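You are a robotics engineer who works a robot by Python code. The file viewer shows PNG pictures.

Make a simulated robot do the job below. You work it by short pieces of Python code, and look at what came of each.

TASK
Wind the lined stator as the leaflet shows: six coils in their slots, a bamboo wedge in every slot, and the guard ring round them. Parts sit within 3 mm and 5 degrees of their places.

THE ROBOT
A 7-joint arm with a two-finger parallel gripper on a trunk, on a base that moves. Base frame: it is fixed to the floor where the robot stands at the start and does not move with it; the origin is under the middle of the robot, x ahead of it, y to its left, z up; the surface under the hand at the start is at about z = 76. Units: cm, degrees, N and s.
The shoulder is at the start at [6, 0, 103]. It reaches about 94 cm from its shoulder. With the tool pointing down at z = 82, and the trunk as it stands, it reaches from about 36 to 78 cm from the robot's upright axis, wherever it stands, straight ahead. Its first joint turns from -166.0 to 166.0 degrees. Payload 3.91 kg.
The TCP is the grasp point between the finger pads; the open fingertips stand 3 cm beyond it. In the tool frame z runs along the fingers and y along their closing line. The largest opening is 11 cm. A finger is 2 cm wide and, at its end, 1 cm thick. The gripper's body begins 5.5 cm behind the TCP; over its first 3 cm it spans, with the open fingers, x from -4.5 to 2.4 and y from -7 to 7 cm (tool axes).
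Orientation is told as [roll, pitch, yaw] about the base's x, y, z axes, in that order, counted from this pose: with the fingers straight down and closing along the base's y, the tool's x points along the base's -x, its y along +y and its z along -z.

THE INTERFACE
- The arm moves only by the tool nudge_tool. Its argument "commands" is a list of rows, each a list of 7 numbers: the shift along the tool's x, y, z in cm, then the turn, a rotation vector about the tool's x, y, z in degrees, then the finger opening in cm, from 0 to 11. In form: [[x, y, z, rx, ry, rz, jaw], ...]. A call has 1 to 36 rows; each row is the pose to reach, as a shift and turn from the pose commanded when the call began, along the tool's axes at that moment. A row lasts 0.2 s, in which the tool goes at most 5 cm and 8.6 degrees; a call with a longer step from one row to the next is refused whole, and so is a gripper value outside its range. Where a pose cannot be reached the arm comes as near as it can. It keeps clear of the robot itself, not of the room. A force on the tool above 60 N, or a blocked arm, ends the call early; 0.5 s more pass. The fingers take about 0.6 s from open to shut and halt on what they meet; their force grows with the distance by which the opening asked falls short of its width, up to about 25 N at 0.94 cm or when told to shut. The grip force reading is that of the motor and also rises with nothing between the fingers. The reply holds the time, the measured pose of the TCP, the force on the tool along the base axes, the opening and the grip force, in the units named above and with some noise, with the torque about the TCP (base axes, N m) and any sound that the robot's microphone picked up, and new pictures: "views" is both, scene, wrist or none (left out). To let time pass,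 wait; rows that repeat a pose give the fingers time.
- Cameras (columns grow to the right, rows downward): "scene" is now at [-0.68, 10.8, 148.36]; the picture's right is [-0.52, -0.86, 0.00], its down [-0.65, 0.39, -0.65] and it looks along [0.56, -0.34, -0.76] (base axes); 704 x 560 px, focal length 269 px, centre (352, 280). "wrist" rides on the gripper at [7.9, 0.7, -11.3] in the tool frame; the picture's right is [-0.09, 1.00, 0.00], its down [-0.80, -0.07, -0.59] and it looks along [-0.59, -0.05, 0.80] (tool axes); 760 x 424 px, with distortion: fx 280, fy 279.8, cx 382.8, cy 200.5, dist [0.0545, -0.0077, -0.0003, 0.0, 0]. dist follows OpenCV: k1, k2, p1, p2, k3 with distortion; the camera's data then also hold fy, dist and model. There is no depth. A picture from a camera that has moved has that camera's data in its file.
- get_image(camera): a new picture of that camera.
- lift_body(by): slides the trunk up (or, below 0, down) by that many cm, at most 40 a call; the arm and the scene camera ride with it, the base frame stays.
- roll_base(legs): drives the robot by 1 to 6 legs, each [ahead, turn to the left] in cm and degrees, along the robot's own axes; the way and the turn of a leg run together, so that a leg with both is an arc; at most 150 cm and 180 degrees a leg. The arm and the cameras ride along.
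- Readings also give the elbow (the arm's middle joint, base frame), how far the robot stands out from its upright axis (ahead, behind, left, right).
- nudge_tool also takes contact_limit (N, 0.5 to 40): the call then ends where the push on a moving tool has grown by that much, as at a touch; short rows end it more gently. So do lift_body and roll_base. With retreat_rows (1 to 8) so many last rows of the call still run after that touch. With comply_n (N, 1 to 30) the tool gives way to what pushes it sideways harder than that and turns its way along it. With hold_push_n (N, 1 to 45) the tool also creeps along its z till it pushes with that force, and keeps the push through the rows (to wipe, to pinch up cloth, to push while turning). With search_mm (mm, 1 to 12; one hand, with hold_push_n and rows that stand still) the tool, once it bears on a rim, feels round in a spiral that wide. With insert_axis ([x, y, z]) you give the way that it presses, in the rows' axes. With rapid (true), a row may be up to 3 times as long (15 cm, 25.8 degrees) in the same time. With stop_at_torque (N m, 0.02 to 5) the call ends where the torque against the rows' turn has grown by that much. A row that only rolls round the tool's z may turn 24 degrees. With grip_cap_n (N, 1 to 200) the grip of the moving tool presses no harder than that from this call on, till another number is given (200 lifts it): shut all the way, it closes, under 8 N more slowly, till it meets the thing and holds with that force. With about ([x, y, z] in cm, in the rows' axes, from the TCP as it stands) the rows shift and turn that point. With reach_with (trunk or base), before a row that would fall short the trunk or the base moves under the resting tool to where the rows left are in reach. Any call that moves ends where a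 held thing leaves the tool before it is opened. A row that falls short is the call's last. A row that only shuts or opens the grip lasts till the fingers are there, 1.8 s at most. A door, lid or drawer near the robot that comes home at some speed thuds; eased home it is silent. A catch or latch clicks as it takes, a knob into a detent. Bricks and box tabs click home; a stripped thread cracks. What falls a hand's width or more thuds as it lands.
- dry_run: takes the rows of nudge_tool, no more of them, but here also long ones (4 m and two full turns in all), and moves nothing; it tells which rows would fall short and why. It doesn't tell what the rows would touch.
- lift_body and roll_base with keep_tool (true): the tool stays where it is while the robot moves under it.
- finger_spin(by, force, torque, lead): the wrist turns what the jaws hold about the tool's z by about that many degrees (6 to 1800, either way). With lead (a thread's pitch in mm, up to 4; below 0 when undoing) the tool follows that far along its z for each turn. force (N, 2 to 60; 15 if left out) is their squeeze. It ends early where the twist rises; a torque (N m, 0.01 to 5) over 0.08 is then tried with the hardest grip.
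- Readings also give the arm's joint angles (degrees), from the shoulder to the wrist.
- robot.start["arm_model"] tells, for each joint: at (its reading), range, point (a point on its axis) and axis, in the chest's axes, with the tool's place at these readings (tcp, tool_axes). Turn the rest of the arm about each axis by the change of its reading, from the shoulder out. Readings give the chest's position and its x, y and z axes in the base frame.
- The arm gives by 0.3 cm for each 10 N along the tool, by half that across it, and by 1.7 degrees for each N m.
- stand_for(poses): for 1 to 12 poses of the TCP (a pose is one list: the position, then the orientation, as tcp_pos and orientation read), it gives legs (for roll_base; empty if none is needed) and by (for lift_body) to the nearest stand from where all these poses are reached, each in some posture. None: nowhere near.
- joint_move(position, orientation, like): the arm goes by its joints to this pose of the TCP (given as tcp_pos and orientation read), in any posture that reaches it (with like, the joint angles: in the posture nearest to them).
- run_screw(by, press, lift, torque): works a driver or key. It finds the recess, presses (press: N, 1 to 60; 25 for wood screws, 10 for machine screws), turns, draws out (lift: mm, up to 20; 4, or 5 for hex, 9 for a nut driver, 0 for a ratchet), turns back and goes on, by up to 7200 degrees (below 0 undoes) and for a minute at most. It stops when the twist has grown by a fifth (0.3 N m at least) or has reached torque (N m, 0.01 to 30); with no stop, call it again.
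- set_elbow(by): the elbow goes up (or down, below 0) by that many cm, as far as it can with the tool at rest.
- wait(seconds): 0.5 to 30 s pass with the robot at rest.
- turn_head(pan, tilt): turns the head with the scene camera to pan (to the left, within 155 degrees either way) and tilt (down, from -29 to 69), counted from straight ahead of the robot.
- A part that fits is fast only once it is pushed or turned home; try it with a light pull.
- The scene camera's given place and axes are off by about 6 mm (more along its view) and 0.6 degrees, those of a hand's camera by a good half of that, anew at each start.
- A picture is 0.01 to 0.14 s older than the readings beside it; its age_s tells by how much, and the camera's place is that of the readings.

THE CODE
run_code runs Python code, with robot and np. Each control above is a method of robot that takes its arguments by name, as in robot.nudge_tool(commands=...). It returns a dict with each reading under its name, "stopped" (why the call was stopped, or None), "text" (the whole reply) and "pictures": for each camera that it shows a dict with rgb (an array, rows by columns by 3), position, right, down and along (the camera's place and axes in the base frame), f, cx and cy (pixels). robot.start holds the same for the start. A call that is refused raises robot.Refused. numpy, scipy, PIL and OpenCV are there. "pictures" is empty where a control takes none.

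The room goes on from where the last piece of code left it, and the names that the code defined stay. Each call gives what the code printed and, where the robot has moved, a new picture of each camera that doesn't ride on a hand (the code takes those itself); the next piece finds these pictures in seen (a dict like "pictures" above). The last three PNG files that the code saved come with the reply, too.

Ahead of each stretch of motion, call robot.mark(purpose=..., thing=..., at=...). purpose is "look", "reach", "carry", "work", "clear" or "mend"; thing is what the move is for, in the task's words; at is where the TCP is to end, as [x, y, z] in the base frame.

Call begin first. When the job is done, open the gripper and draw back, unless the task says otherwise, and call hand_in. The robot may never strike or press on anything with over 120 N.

Request:
begin()

```text
The code runs in /workdir/runs/start0.
time: 0.0
tcp_pos: [37.16, -17.7, 114.93]
orientation: [0.0, 0.0, 0.1]
force: [0.8, 0.3, -0.8]
ft_torque: [-0.03, -0.02, 0.03]
width: 10.97
finger_force: 0.0
joint angles: [-59.8, -22.5, -70.6, 109.6, -21.6, 79.0, -5.0]
elbow: [2.62, -13.52, 138.47]
trunk travel left (down, up): [-47.5, 13.5]
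robot x, y, heading: [0.3, -0.12, 0.1]
stands out: [41.6, 25.0, 25.8, 25.8]
chest position: [0.14, 0.07, 103.11]
chest axes: [[1.0, 0.0, 0.0], [0.0, 1.0, 0.0], [0.0, 0.0, 1.0]]
head pan, tilt: [-31.1, 49.3]
at 0 s; pictures: scene
```

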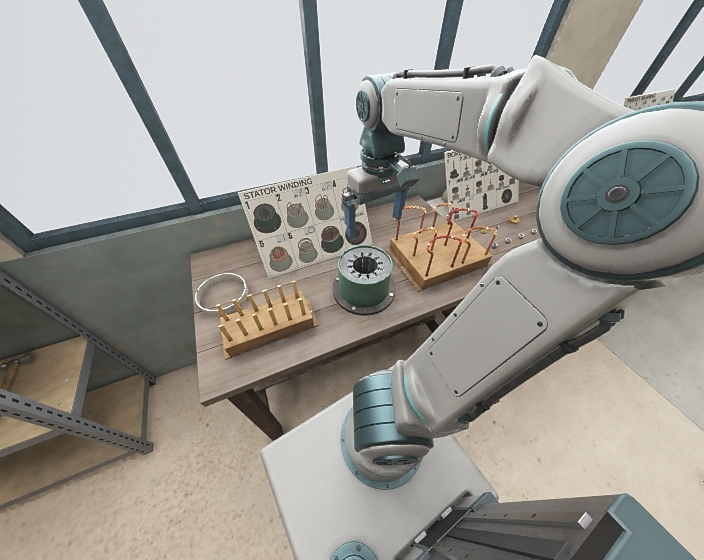

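```python
from PIL import Image
import cv2
print(robot.start.keys())
print(robot.start['arm_model'])
s=robot.get_image(camera='scene'); w=robot.get_image(camera='wrist')
print(s.keys()); print(w['text'])
S=s['pictures']['scene']; W=w['pictures']['wrist']
print({k:v for k,v in S.items() if k!='rgb'});print({k:v for k,v in W.items() if k!='rgb'})
def crop(P,box,sc,name):
    im=Image.fromarray(P['rgb'] if isinstance(P,dict) else P).crop(box); im=im.resize((int(im.width*sc),int(im.height*sc)),Image.BICUBIC); im.save(name)
crop(S,(180,150,540,380),4,'a.png')
crop(W,(0,0,760,424),2,'b.png')
crop(S,(230,165,380,285),8,'c.png')
```

```text
dict_keys(['stopped', 'text', 'time', 'tcp_pos', 'orientation', 'force', 'ft_torque', 'width', 'finger_force', 'joint angles', 'elbow', 'trunk travel left (down, up)', 'robot x, y, heading', 'stands out', 'chest position', 'chest axes', 'head pan, tilt', 'pictures', 'arm_model'])
{'at': [-59.79, -22.48, -70.58, 109.56, -21.55, 79.04, -5.02], 'range': [[-164.0, 164.0], [-84.0, 118.0], [-147.0, 147.0], [2.0, 147.0], [-164.0, 164.0], [-115.0, 115.0], [-172.0, 172.0]], 'point': [[6.0, 0.0, -15.99], [6.0, 0.0, 0.01], [3.81, -3.77, 10.54], [2.36, -13.34, 35.6], [13.85, -15.75, 36.93], [37.13, -17.8, 32.42], [37.13, -17.81, 25.42]], 'axis': [[0.0, 0.0, -1.0], [-0.8642, 0.5031, 0.0], [-0.1924, -0.3304, 0.924], [0.1511, 0.9204, 0.3606], [0.9781, -0.0863, -0.1896], [0.0878, 0.9961, -0.0002], [0.0004, -0.0002, -1.0]], 'slides': [False, False, False, False, False, False, False], 'tcp': [37.14, -17.81, 11.92], 'tool_axes': [[-1.0, 0.0002, -0.0004], [0.0002, 1.0, -0.0002], [0.0004, -0.0002, -1.0]]}
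dict_keys(['stopped', 'text', 'taken', 'pictures'])
taken
{'position': array([ -0.68,  10.8 , 148.36]), 'right': array([-0.5165, -0.8563,  0.    ]), 'down': array([-0.649 ,  0.3915, -0.6524]), 'along': array([ 0.5586, -0.337 , -0.7579]), 'f': 268.9, 'cx': 352.0, 'cy': 280.0, 'age_s': 0.033}
{'position': array([ 29.04, -17.06, 126.28]), 'right': array([ 8.790e-02,  9.961e-01, -5.000e-04]), 'down': array([ 0.8011, -0.0704,  0.5943]), 'along': array([ 0.5919, -0.0527, -0.8042]), 'f': 280.0, 'cx': 382.8, 'cy': 200.5, 'fy': 279.8, 'dist': array([ 0.0545, -0.0077, -0.0003,  0.    ,  0.    ]), 'model': 'radial', 'age_s': 0.017}
at 0 s; pictures: a.png, b.png, c.png
```

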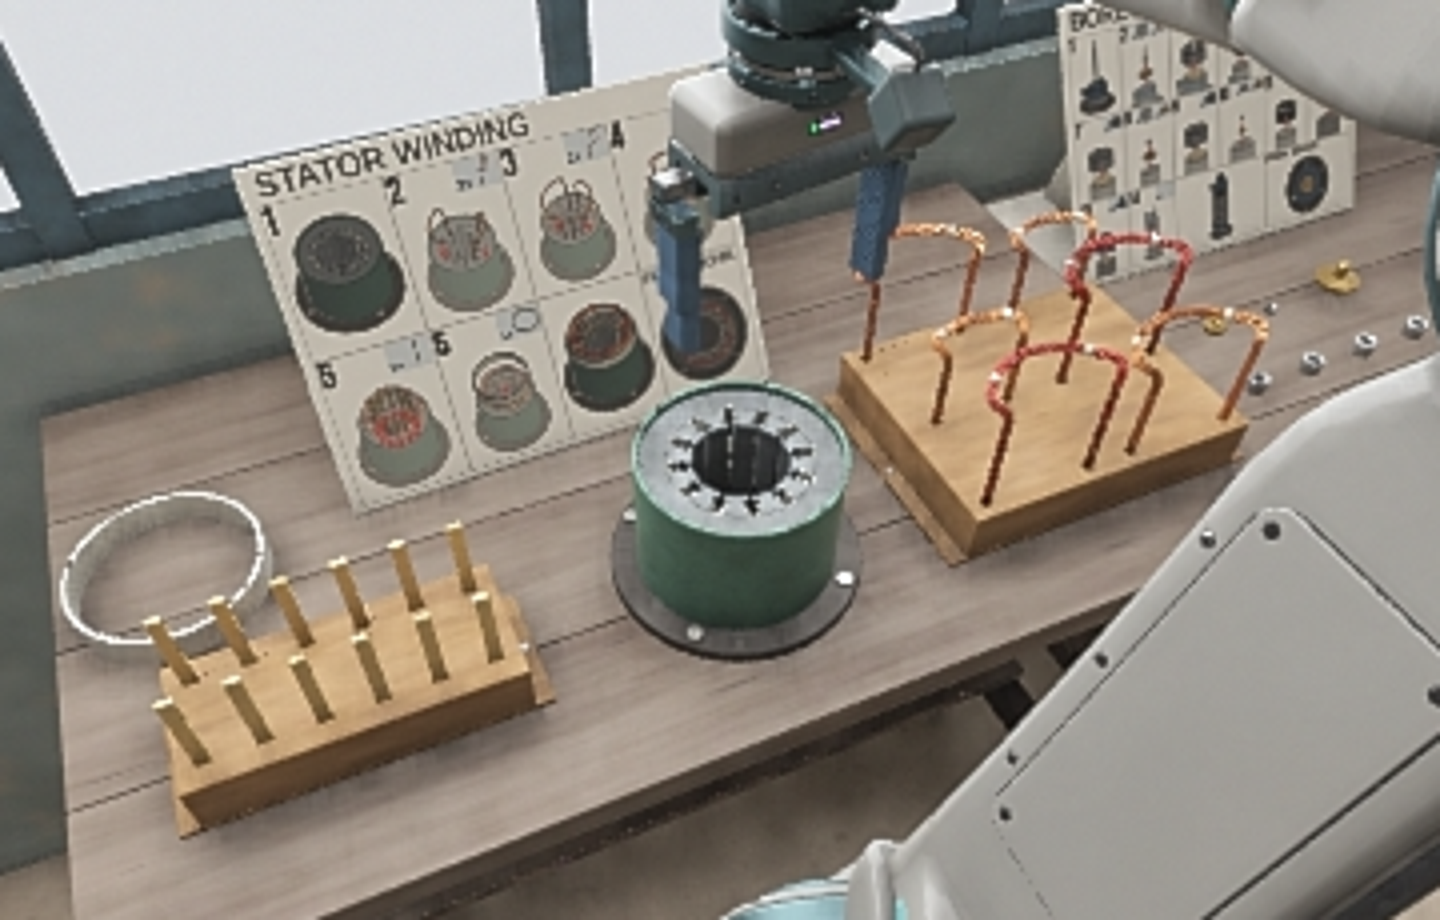

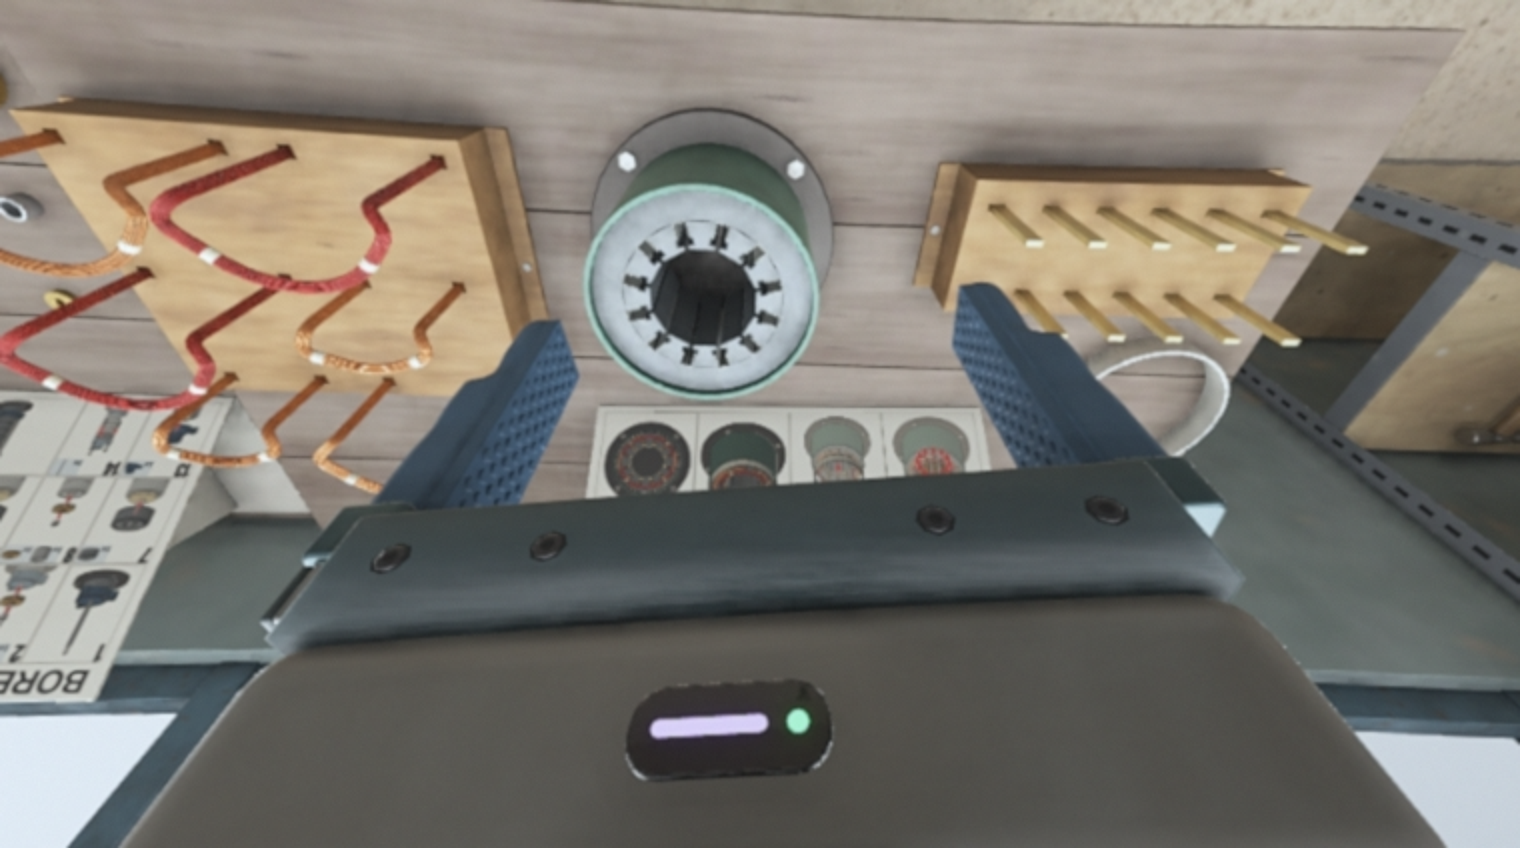

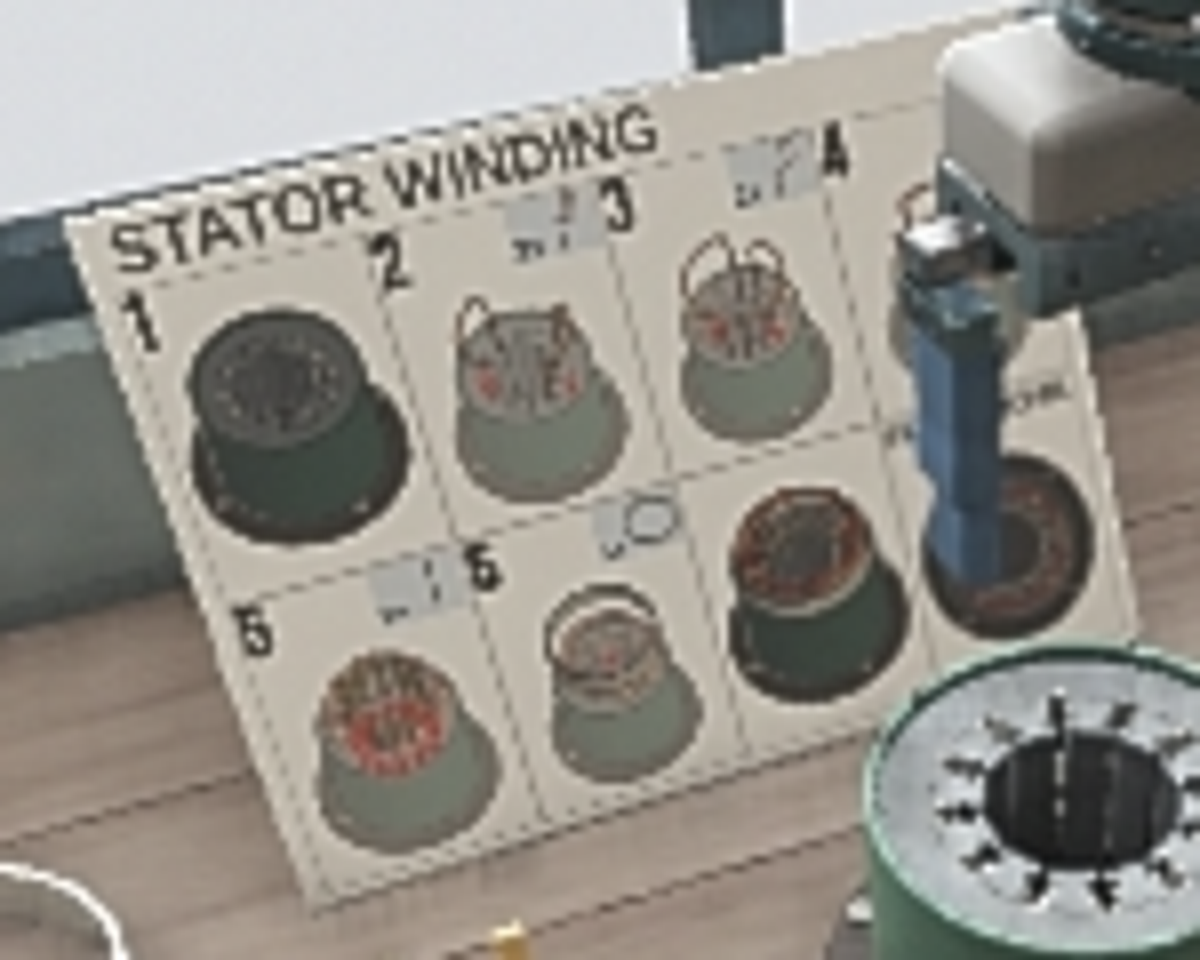

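```python
from scipy.spatial.transform import Rotation as Rot
from scipy.optimize import least_squares
np.set_printoptions(precision=2,suppress=True,linewidth=150)
def Rc(P): return np.array([P['right'],P['down'],P['along']],float)
def KD(P):
    K=np.array([[P['f'],0,P['cx']],[0,P.get('fy',P['f']),P['cy']],[0,0,1.]])
    return K,np.array(P.get('dist',np.zeros(5)),float)
def proj(P,X):
    X=np.atleast_2d(np.array(X,float)); c=(X-P['position'])@Rc(P).T
    K,D=KD(P); x=c[:,0]/c[:,2]; y=c[:,1]/c[:,2]; r2=x*x+y*y
    k=1+D[0]*r2+D[1]*r2*r2
    xd=x*k+2*D[2]*x*y+D[3]*(r2+2*x*x); yd=y*k+D[2]*(r2+2*y*y)+2*D[3]*x*y
    return np.c_[K[0,0]*xd+K[0,2],K[1,1]*yd+K[1,2]]
def ray(P,uv):
    K,D=KD(P); uv=np.atleast_2d(np.array(uv,float))
    n=cv2.undistortPointsIter(uv.reshape(-1,1,2),K,D,None,None,(3,50,1e-9)).reshape(-1,2)
    d=np.c_[n,np.ones(len(n))]@Rc(P); return d/np.linalg.norm(d,axis=1)[:,None]
def onz(P,uv,z):
    d=ray(P,uv); t=(z-P['position'][2])/d[:,2]; return P['position']+d*t[:,None]
def tri(obs):
    A=np.zeros((3,3));b=np.zeros(3)
    for P,uv in obs:
        d=ray(P,uv)[0]; M=np.eye(3)-np.outer(d,d); A+=M; b+=M@P['position']
    X=np.linalg.solve(A,b); return X,[float(np.linalg.norm(proj(P,X)[0]-uv)) for P,uv in obs]
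def avg(cam,n=8):
    ps=[robot.get_image(camera=cam)['pictures'][cam] for i in range(n)]
    P=dict(ps[-1]); P['f32']=np.mean([p['rgb'].astype(np.float32) for p in ps],0); P['rgb']=P['f32'].round().astype(np.uint8)
    P['position']=np.mean([p['position'] for p in ps],0)
    for k in('right','down','along'): P[k]=np.mean([p[k] for p in ps],0)
    return P
S0=avg('scene');W0=avg('wrist')
def sa(x,y): return np.array([180+x/4-.5,150+y/4-.5])
def wb(x,y): return np.array([x/2-.5,y/2-.5])
for n,a,b in [('stator',sa(741,458),wb(702,293)),('bolt1',sa(845,578),wb(627,160)),('bolt2',sa(695,633),wb(795,168)),
 ('leafBL',sa(357,512),wb(980,407)),('wedge',sa(482,597),wb(1034,243)),('wedge6',sa(163,705),wb(1357,249)),('redleg',sa(987,503),wb(437,162)),('redleg2',sa(1090,466),wb(286,151)),('table',sa(88,1020),wb(1463,30))]:
    print(n,tri([(S0,a),(W0,b)]))
print(onz(S0,[sa(357,512),sa(772,385),sa(167,565)],76))
crop(W0,(270,40,440,260),6,'a.png')
crop(S0,(230,165,380,285),8,'c.png')
```

```text
stator (array([ 47.31, -23.27,  87.62]), [1.340521883506955, 2.820706811358775])
bolt1 (array([ 40.01, -29.42,  76.46]), [1.011401129384518, 2.193155759330768])
bolt2 (array([ 41.85, -15.62,  76.23]), [0.831493301607431, 1.6106661751669276])
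leafBL (array([69.22,  3.48, 75.67]), [0.32192602052809266, 0.48083910573523453])
wedge (array([45.11,  0.01, 88.29]), [0.2051422160670234, 0.3695875985913247])
wedge6 (array([47.68, 21.09, 88.41]), [0.07578663196475223, 0.11486158535704646])
redleg (array([ 38.26, -42.68,  80.19]), [1.3212643265996442, 3.439792190028875])
redleg2 (array([ 36.58, -52.59,  81.02]), [1.2317640464530522, 3.6410453129562916])
table (array([37.62, 33.44, 74.48]), [0.5965954838042961, 1.092271814446168])
[[ 69.05   3.53  76.  ]
 [ 63.86 -37.68  76.  ]
 [ 71.66  19.57  76.  ]]
at 0 s; pictures: a.png, c.png
```

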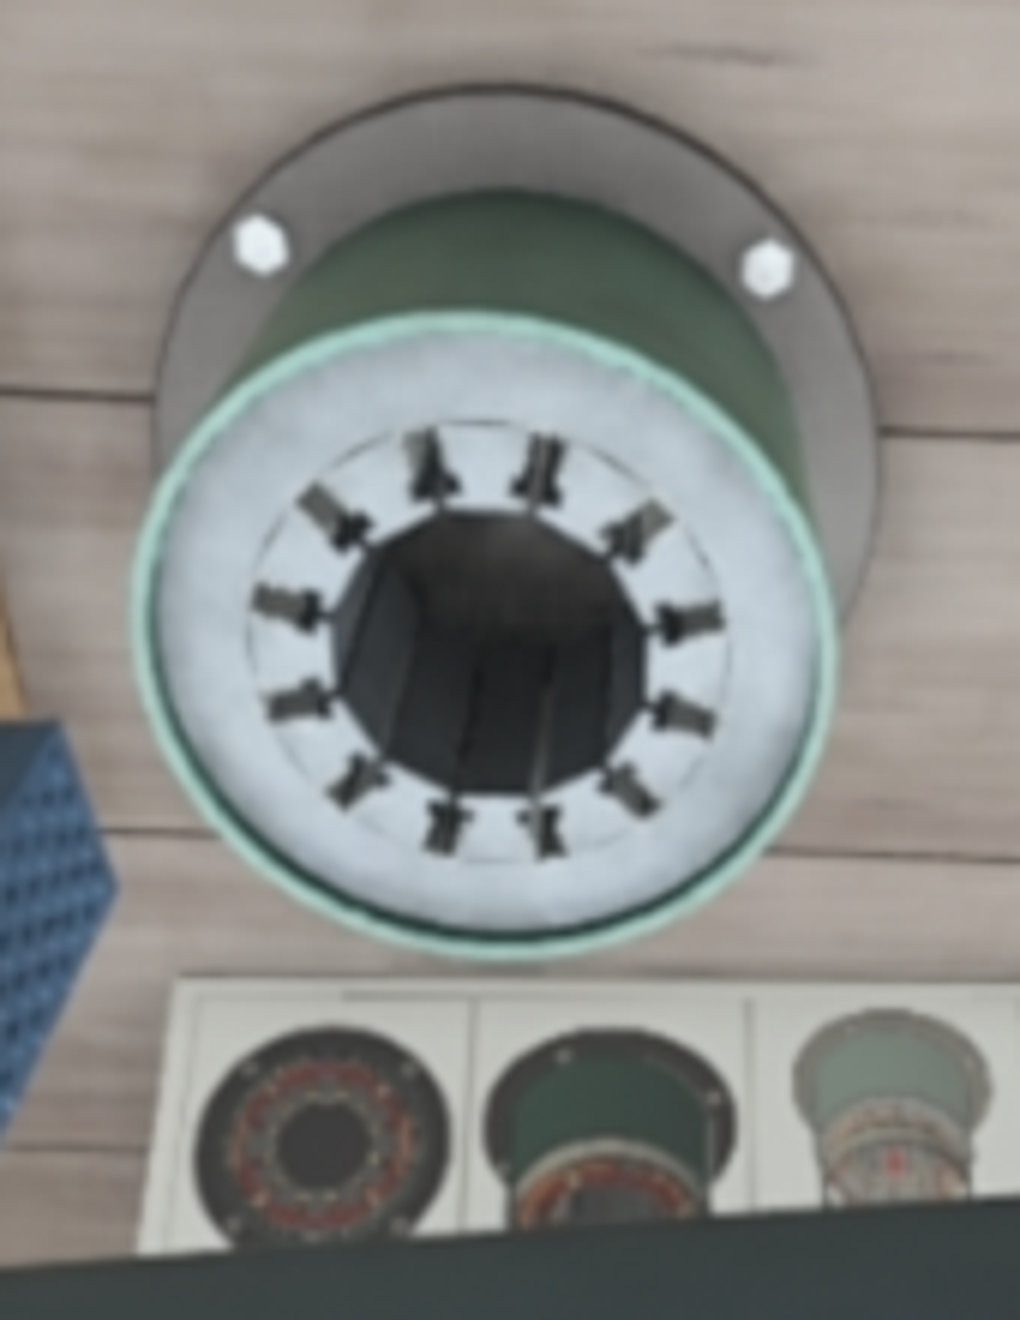

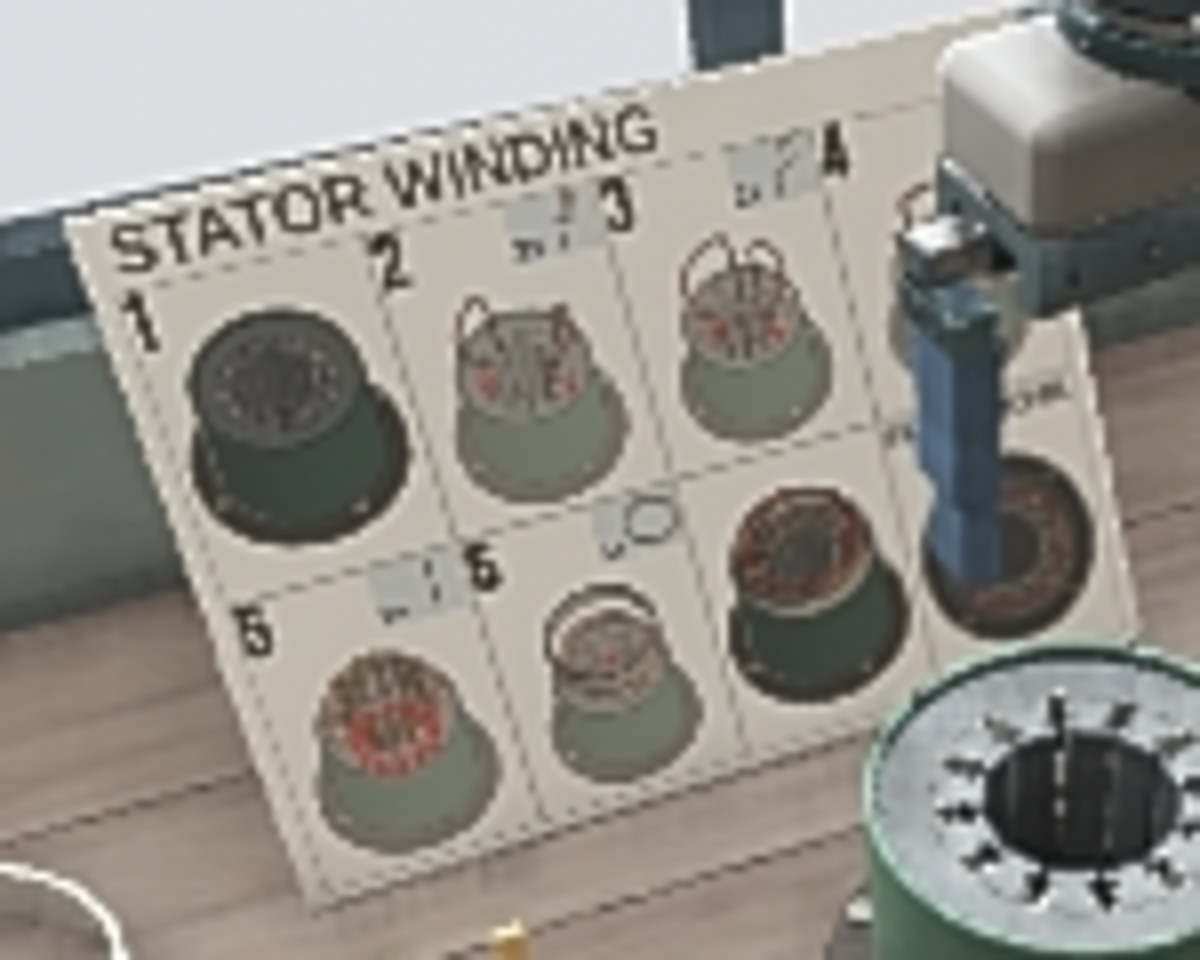

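```python
legs={'medA':[(52,135),(215,146)],'redA':[(286,151),(437,162)],'redB':[(146,272),(282,281)],'smA':[(360,286),(458,287)],'smB':[(229,378),(319,381)],'medB':[(387,383),(387,383)]}
for k,v in legs.items():
    X=onz(W0,[wb(*p) for p in v],80.0); print(k,X.ravel(),np.linalg.norm(X[0]-X[1]))
print(onz(W0,[wb(598,407),wb(980,407)],76))
sl=np.array([(425,455),(545,460),(645,522),(688,622),(688,715),(635,795),(545,835),(445,833),(352,788),(295,705),(285,603),(325,510)])/6+[270-.5,40-.5]
X=onz(W0,sl,87.6);c=X.mean(0);print(c,np.linalg.norm(X-c,axis=1),np.degrees(np.arctan2(*(X-c)[:,[1,0]].T)))
# leaflet plane
BL,BR=onz(W0,[wb(980,407),wb(598,407)],76);u=(BR-BL)/np.linalg.norm(BR-BL)
d=ray(S0,sa(234,168))[0]; t=((BL-S0['position'])@u)/(d@u); TL=S0['position']+t*d;print(TL,np.linalg.norm(TL-BL),np.linalg.norm(BR-BL))
crop(W0,(0,30,290,260),5,'a.png')
crop(S0,(380,190,510,300),10,'b.png')
crop(W0,(450,60,720,240),5,'c.png')
```

```text
medA [ 34.65 -69.5   80.    36.03 -58.73  80.  ] 10.856052081676806
redA [ 36.67 -53.89  80.    38.13 -43.22  80.  ] 10.765266455377086
redB [ 45.03 -70.82  80.    46.58 -60.46  80.  ] 10.479541859869345
smA [ 47.49 -54.26  80.    48.2  -46.01  80.  ] 8.281780453942929
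smB [ 55.76 -71.19  80.    56.78 -63.21  80.  ] 8.04312094842755
medB [ 57.54 -57.    80.    57.54 -57.    80.  ] 0.0
[[ 65.09 -39.2   76.  ]
 [ 68.82   3.29  76.  ]]
[ 47.58 -23.51  87.6 ] [5.36 5.38 5.37 5.09 5.21 5.29 5.26 5.31 5.37 5.22 5.16 5.34] [-172.66  157.29  127.65   97.13   68.17   37.64    7.35  -22.19  -51.72  -81.28 -112.48 -142.07]
[87.84  1.62 99.85] 30.548621396531686 42.655428543802564
at 0 s; pictures: a.png, b.png, c.png
```

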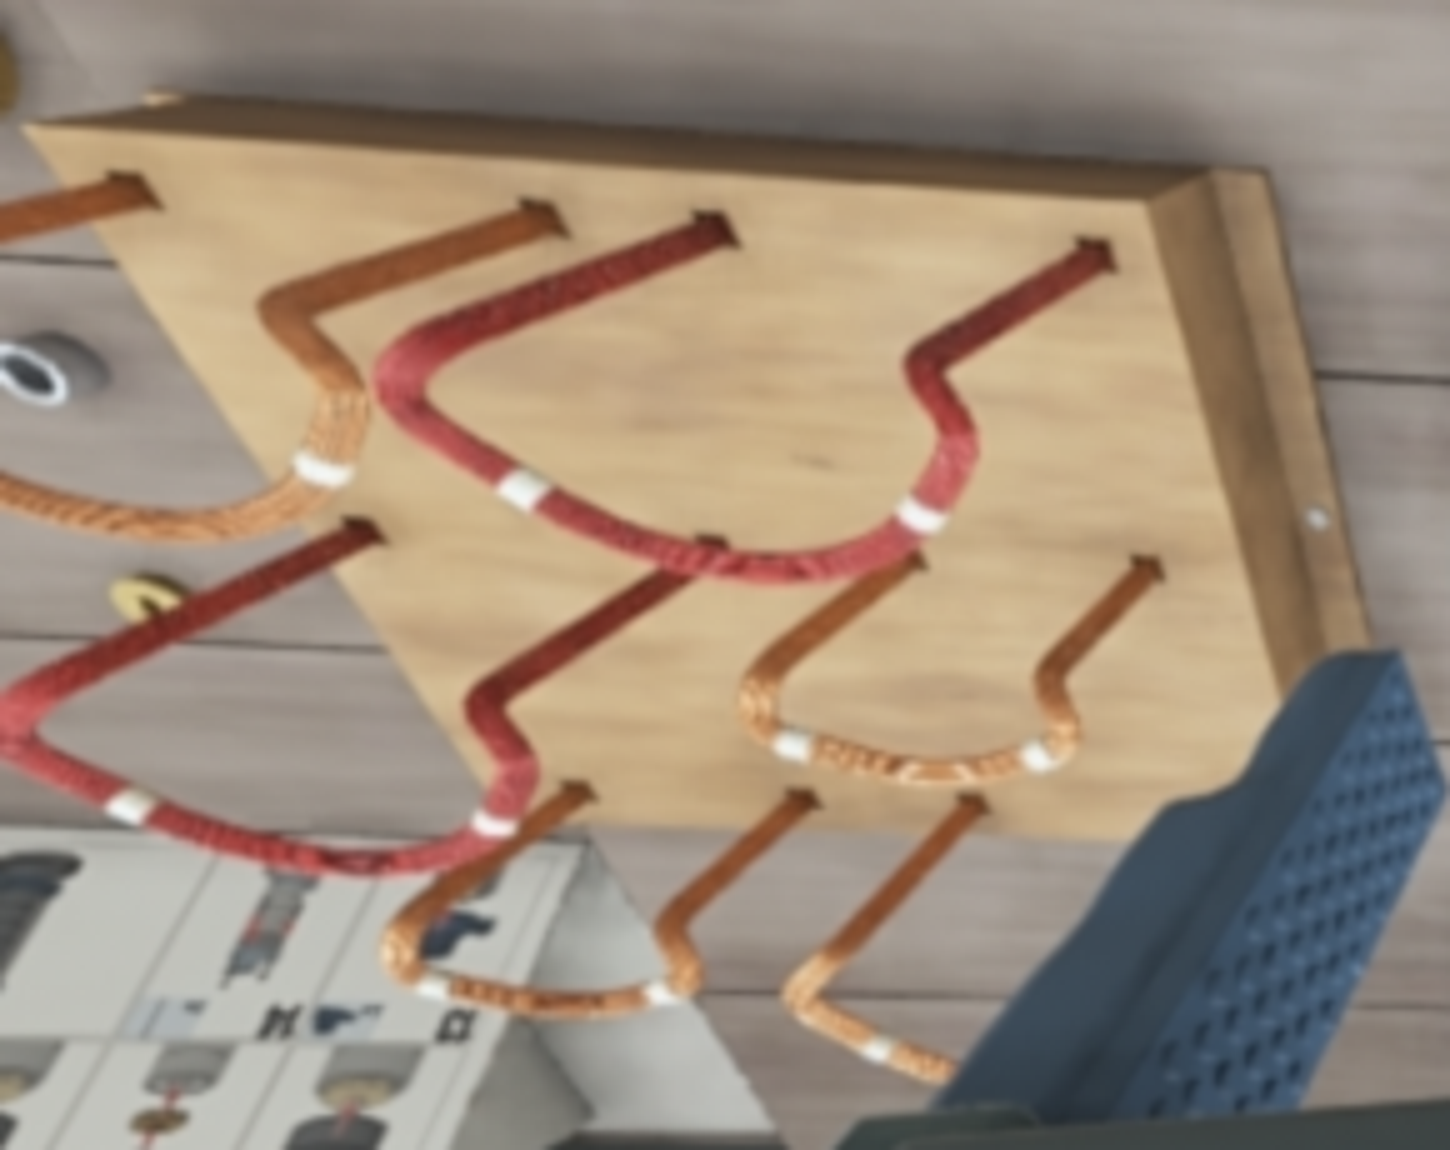

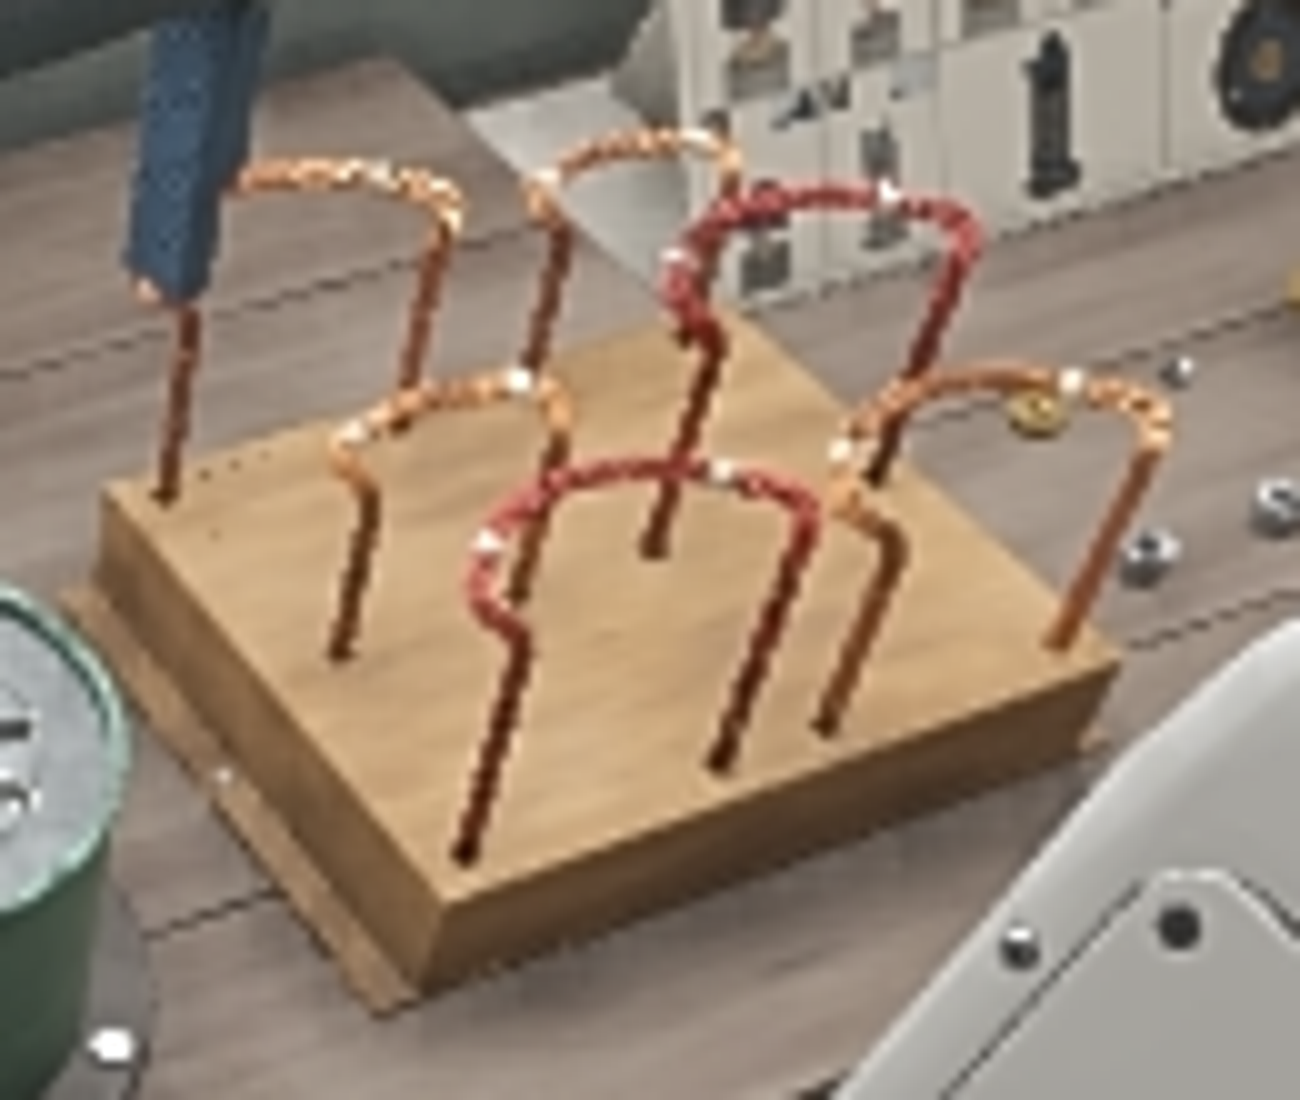

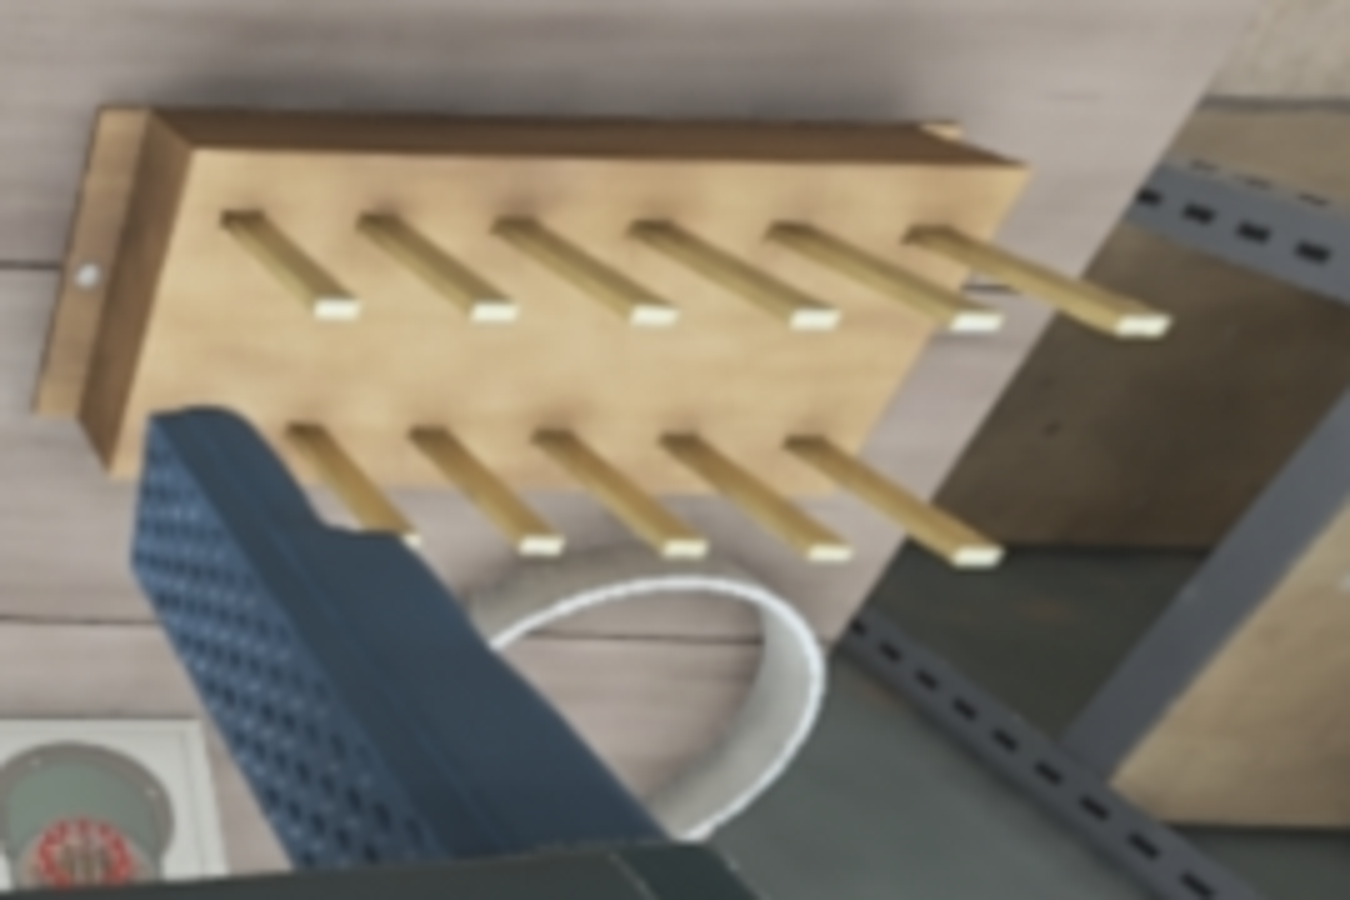

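```python
R0=np.diag([-1.,1,-1])
def Rof(o): return Rot.from_euler('xyz',o,degrees=True).as_matrix()@R0
def oof(R): return Rot.from_matrix(R@R0.T).as_euler('xyz',degrees=True)
print('edge',onz(W0,[wb(1463,30),wb(1000,14),wb(600,2)],76), onz(S0,[(201,403),(300,366),(440,312)],76))
print('floor leg',onz(S0,[(280,438)],0))
for z in (20,30,40,60,75,80): print('basecorner',z,onz(S0,[(261,451),(465,432),(353,392)],z).ravel())
poses=[[62,-68,93,0,0,-97],[62,-68,103,0,0,-97],[63,-52,93,0,0,-97],[42,-65,93,0,0,-97],[40,-23,92,0,0,83],[43,-23.5,92,0,0,83],[43,-23.5,104,0,0,-97],[55,20,90,0,0,83],[55,20,103,0,0,83],[64,17,81,0,0,83]]
r=robot.stand_for(poses=poses);print(r['text'])
for i in range(3):
    p=robot.get_image(camera='wrist')['pictures']['wrist'];print(p['position'],p['right'].tolist(),p['along'].tolist())
crop(S0,(150,250,704,560),2.5,'a.png')
```

```text
edge [[ 37.5   32.09  76.  ]
 [ 32.75  -0.47  76.  ]
 [ 29.45 -29.12  76.  ]] [[ 37.12  32.92  76.  ]
 [ 33.08   7.34  76.  ]
 [ 26.37 -38.62  76.  ]]
floor leg [[40.34 26.7   0.  ]]
basecorner 20 [ 34.42  32.88  20.    -3.56 -43.38  20.    35.02 -11.28  20.  ]
basecorner 30 [ 31.68  31.16  30.    -3.34 -39.16  30.    32.24  -9.56  30.  ]
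basecorner 40 [ 28.95  29.44  40.    -3.11 -34.94  40.    29.46  -7.84  40.  ]
basecorner 60 [ 23.48  26.    60.    -2.66 -26.49  60.    23.89  -4.4   60.  ]
basecorner 75 [ 19.38  23.42  75.    -2.33 -20.16  75.    19.72  -1.82  75.  ]
basecorner 80 [ 18.01  22.56  80.    -2.22 -18.05  80.    18.33  -0.96  80.  ]
legs: [[0.0, -71.6], [23.72, 0.0], [0.0, 71.6]]
by: 0.0
[ 29.04 -17.06 126.28] [0.0879, 0.9961, -0.0005] [0.5919, -0.0527, -0.8042]
[ 29.04 -17.06 126.28] [0.0879, 0.9961, -0.0005] [0.5919, -0.0527, -0.8042]
[ 29.04 -17.06 126.28] [0.0879, 0.9961, -0.0005] [0.5919, -0.0527, -0.8042]
at 0 s; pictures: scene, a.png
```

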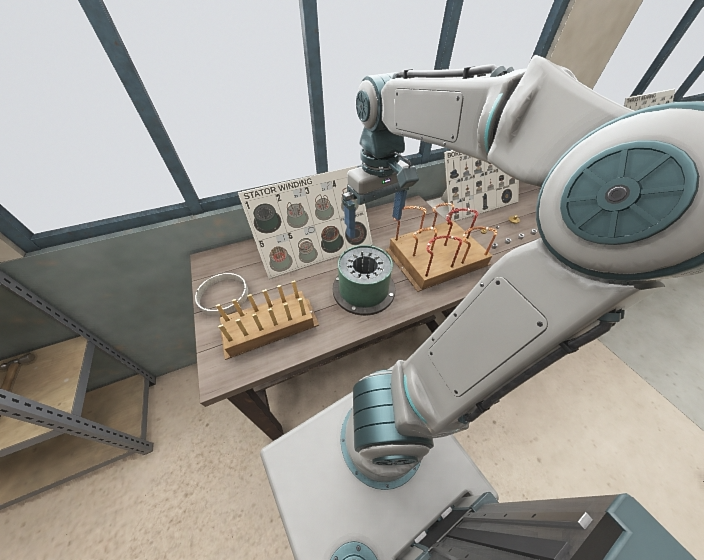

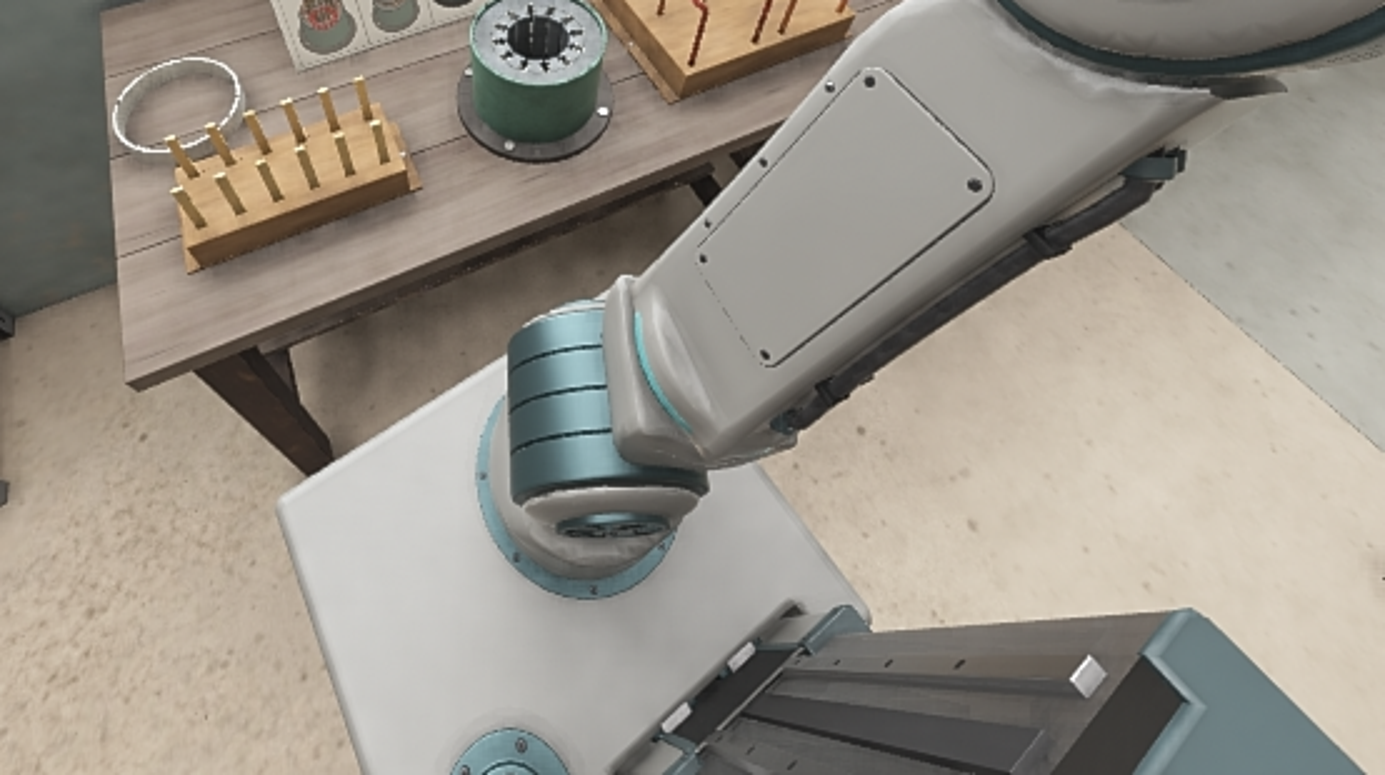

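```python
robot.mark(purpose='reach',thing='stand in reach of coils, stator, wedges and ring',at=[36.8,-46.5,115])
r=robot.roll_base(legs=[[0,-85],[24.5,0],[0,78]]);print(r['text'])
S1=avg('scene',4);W1=avg('wrist',6)
crop(W1,(0,0,760,424),2,'b.png')
```

```text
time: 8.6
tcp_pos: [35.59, -48.46, 114.9]
orientation: [0.0, 0.0, -9.5]
force: [0.6, -0.2, -0.5]
ft_torque: [0.0, -0.02, 0.03]
width: 10.97
finger_force: 0.1
joint angles: [-59.7, -22.4, -70.5, 109.6, -21.5, 79.0, -5.1]
elbow: [1.87, -38.38, 138.61]
trunk travel left (down, up): [-47.5, 13.5]
robot x, y, heading: [1.86, -24.86, -9.2]
stands out: [41.6, 25.3, 25.8, 25.8]
chest position: [1.99, -24.72, 102.96]
chest axes: [[0.9862, -0.1656, 0.0], [0.1656, 0.9862, 0.0], [0.0, 0.0, 1.0]]
head pan, tilt: [-31.1, 49.3]
at 9 s; pictures: scene, b.png
```

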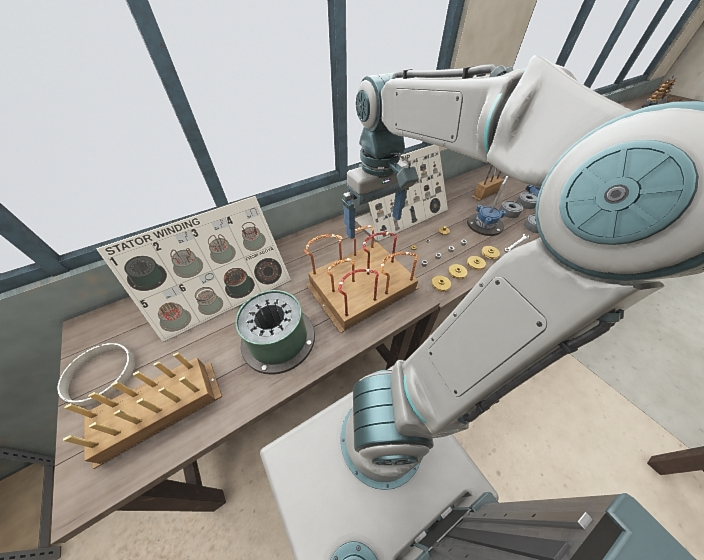

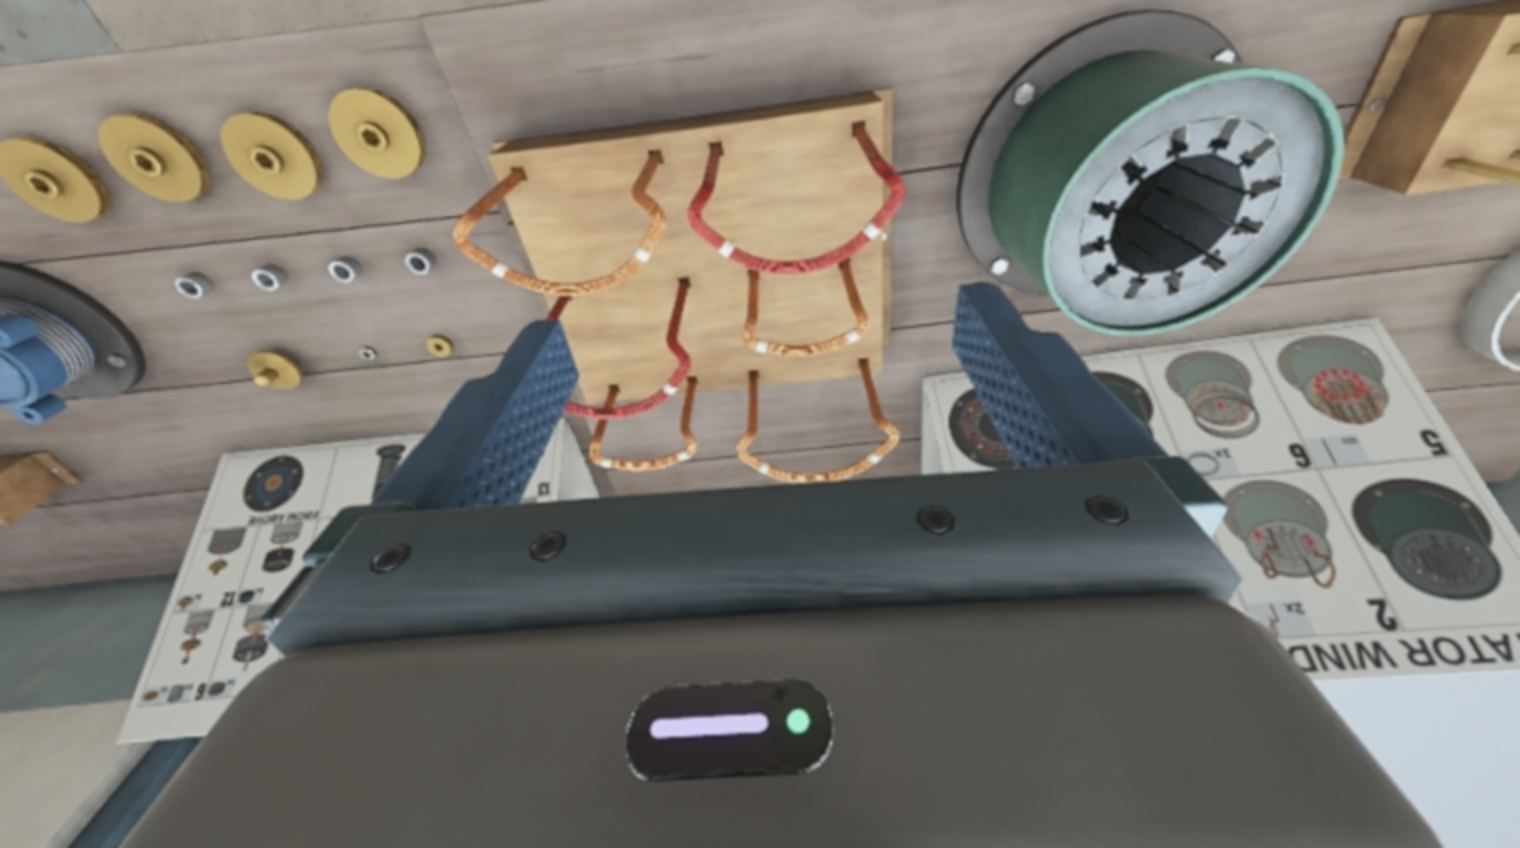

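```python
from scipy.spatial.transform import Slerp
from scipy.interpolate import PchipInterpolator
ST={'p':np.array(r['tcp_pos'],float),'R':Rof(r['orientation']),'jaw':11.0,'last':r}
def rel(p,R,jaw):
    d=ST['R'].T@(np.array(p,float)-ST['p']); rv=Rot.from_matrix(ST['R'].T@R).as_rotvec(degrees=True)
    return [*map(float,d),*map(float,rv),float(jaw)]
def plan(wps,v=3.6,w=7.0,ease=True,minrows=2,smooth=True):
    # wps: list of (p, [roll,pitch,yaw], jaw); euler angles interpolated as given (unwrapped)
    o0=ST.get('o',oof(ST['R']))
    Q=np.array([[*ST['p'],*o0,ST['jaw']]]+[[*p,*o,j] for p,o,j in wps],float)
    seg=[max(np.linalg.norm(b[:3]-a[:3])/v,np.linalg.norm(b[3:6]-a[3:6])/w,0.05) for a,b in zip(Q[:-1],Q[1:])]
    s=np.r_[0,np.cumsum(seg)]
    ss=np.linspace(0,s[-1],400)
    D=np.c_[tuple(np.interp(ss,s,Q[:,i]) for i in range(7))]
    if smooth and len(wps)>1:
        k=max(1,int(400*min(0.8,min(seg)*0.7)/s[-1]))
        pad=np.r_[2*D[0]-D[k:0:-1],D,2*D[-1]-D[-2:-k-2:-1]]
        ker=np.ones(2*k+1)/(2*k+1); D=np.c_[tuple(np.convolve(pad[:,i],ker,'valid') for i in range(7))]
    n=max(minrows,int(np.ceil(s[-1]))+(2 if ease else 0))
    t=np.arange(n)+0.5
    wt=np.minimum(1,np.minimum(t,n-t)/2.0) if ease else np.ones(n)
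    u=np.cumsum(wt)/wt.sum()*s[-1]
    out=np.c_[tuple(np.interp(u,ss,D[:,i]) for i in range(7))]; out[-1]=Q[-1]
    return out
def brief(r):
    print('t',r['time'],'tcp',r['tcp_pos'],r['orientation'],'F',r['force'],'T',r['ft_torque'],'w',r['width'],r['finger_force'],'q',r['joint angles'],'stop:',r['stopped'])
    ex=[l for l in r['text'].split('\n') if l.split(':')[0] not in ('time','tcp_pos','orientation','force','ft_torque','width','finger_force','joint angles','elbow','trunk travel left (down, up)','robot x, y, heading','stands out','chest position','chest axes','head pan, tilt')]
    if ex: print('   ',ex)
def run(T,dry=False,**kw):
    for i in range(0,len(T),36):
        C=T[i:i+36]
        rows=[rel(q[:3],Rof(q[3:6]),min(11,max(0,q[6]))) for q in C]
        if dry:
            rows=[rel(q[:3],Rof(q[3:6]),min(11,max(0,q[6]))) for q in T[-36:]]
            print(robot.dry_run(commands=rows)['text']); return
        r=robot.nudge_tool(commands=rows,**kw); ST['last']=r; ST['jaw']=float(C[-1][6])
        if r['stopped'] or 'hold_push_n' in kw or 'comply_n' in kw:
            ST['p']=np.array(r['tcp_pos'],float); ST['R']=Rof(r['orientation']); o=np.array(r['orientation'],float)
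            o[2]+=360*np.round((C[-1][5]-o[2])/360); ST['o']=o
            brief(r); return r
        ST['p']=C[-1][:3].copy(); ST['R']=Rof(C[-1][3:6]); ST['o']=C[-1][3:6].copy()
    brief(r); print('    err',np.array(r['tcp_pos'])-ST['p'])
    return r
def go(wps,v=3.6,w=7.0,dry=False,ease=True,minrows=2,**kw): return run(plan(wps,v,w,ease,minrows),dry=dry,**kw)
VIEWS={}
def snap(name,n=5):
    P=avg('wrist',n); l=ST['last']; P['tcp']=np.array(l['tcp_pos'],float); P['ori']=np.array(l['orientation'],float); P['cmd']=(ST['p'].copy(),ST['R'].copy()); P['width']=l['width']; VIEWS[name]=P; return P
VIEWS['W0']=W0;VIEWS['W1']=W1
go([([52,-29,103],[0,-10,-7],11),([65.4,-22,98],[0,-31,-5],11)],dry=True)
robot.mark(purpose='look',thing='leaflet',at=[65.4,-22,98])
go([([52,-29,103],[0,-10,-7],11)]);W2=snap('W2')
go([([65.4,-22,98],[0,-31,-5],11)]);W3=snap('W3',10)
crop(W2,(0,0,760,424),2,'a.png')
Image.fromarray(W3['rgb'][:270,100:660][::-1,::-1]).resize((1680,810),Image.BICUBIC).save('b.png')
```

```text
every row is in reach
t 11.0 tcp [52.1, -28.99, 103.07] [-0.2, -10.0, -7.1] F [0.4, 0.4, -0.6] T [0.01, 0.01, -0.06] w 10.97 0.0 q [-127.9, -20.5, -111.1, 115.2, -28.1, 50.3, 28.3] stop: None
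    ["joints allow a turn about the tool's z of: [160.0, -230.0]"]
    err [0.1  0.01 0.07]
t 12.9 tcp [65.35, -22.04, 97.98] [-0.2, -30.8, -4.9] F [-0.6, 0.1, 0.5] T [0.01, 0.0, -0.02] w 10.97 0.0 q [-151.2, -37.4, -120.6, 108.2, -72.6, 38.9, 66.6] stop: None
    ["joints allow a turn about the tool's z of: [110.0, -240.0]"]
    err [-0.05 -0.04 -0.02]
at 13 s; pictures: scene, a.png, b.png
```

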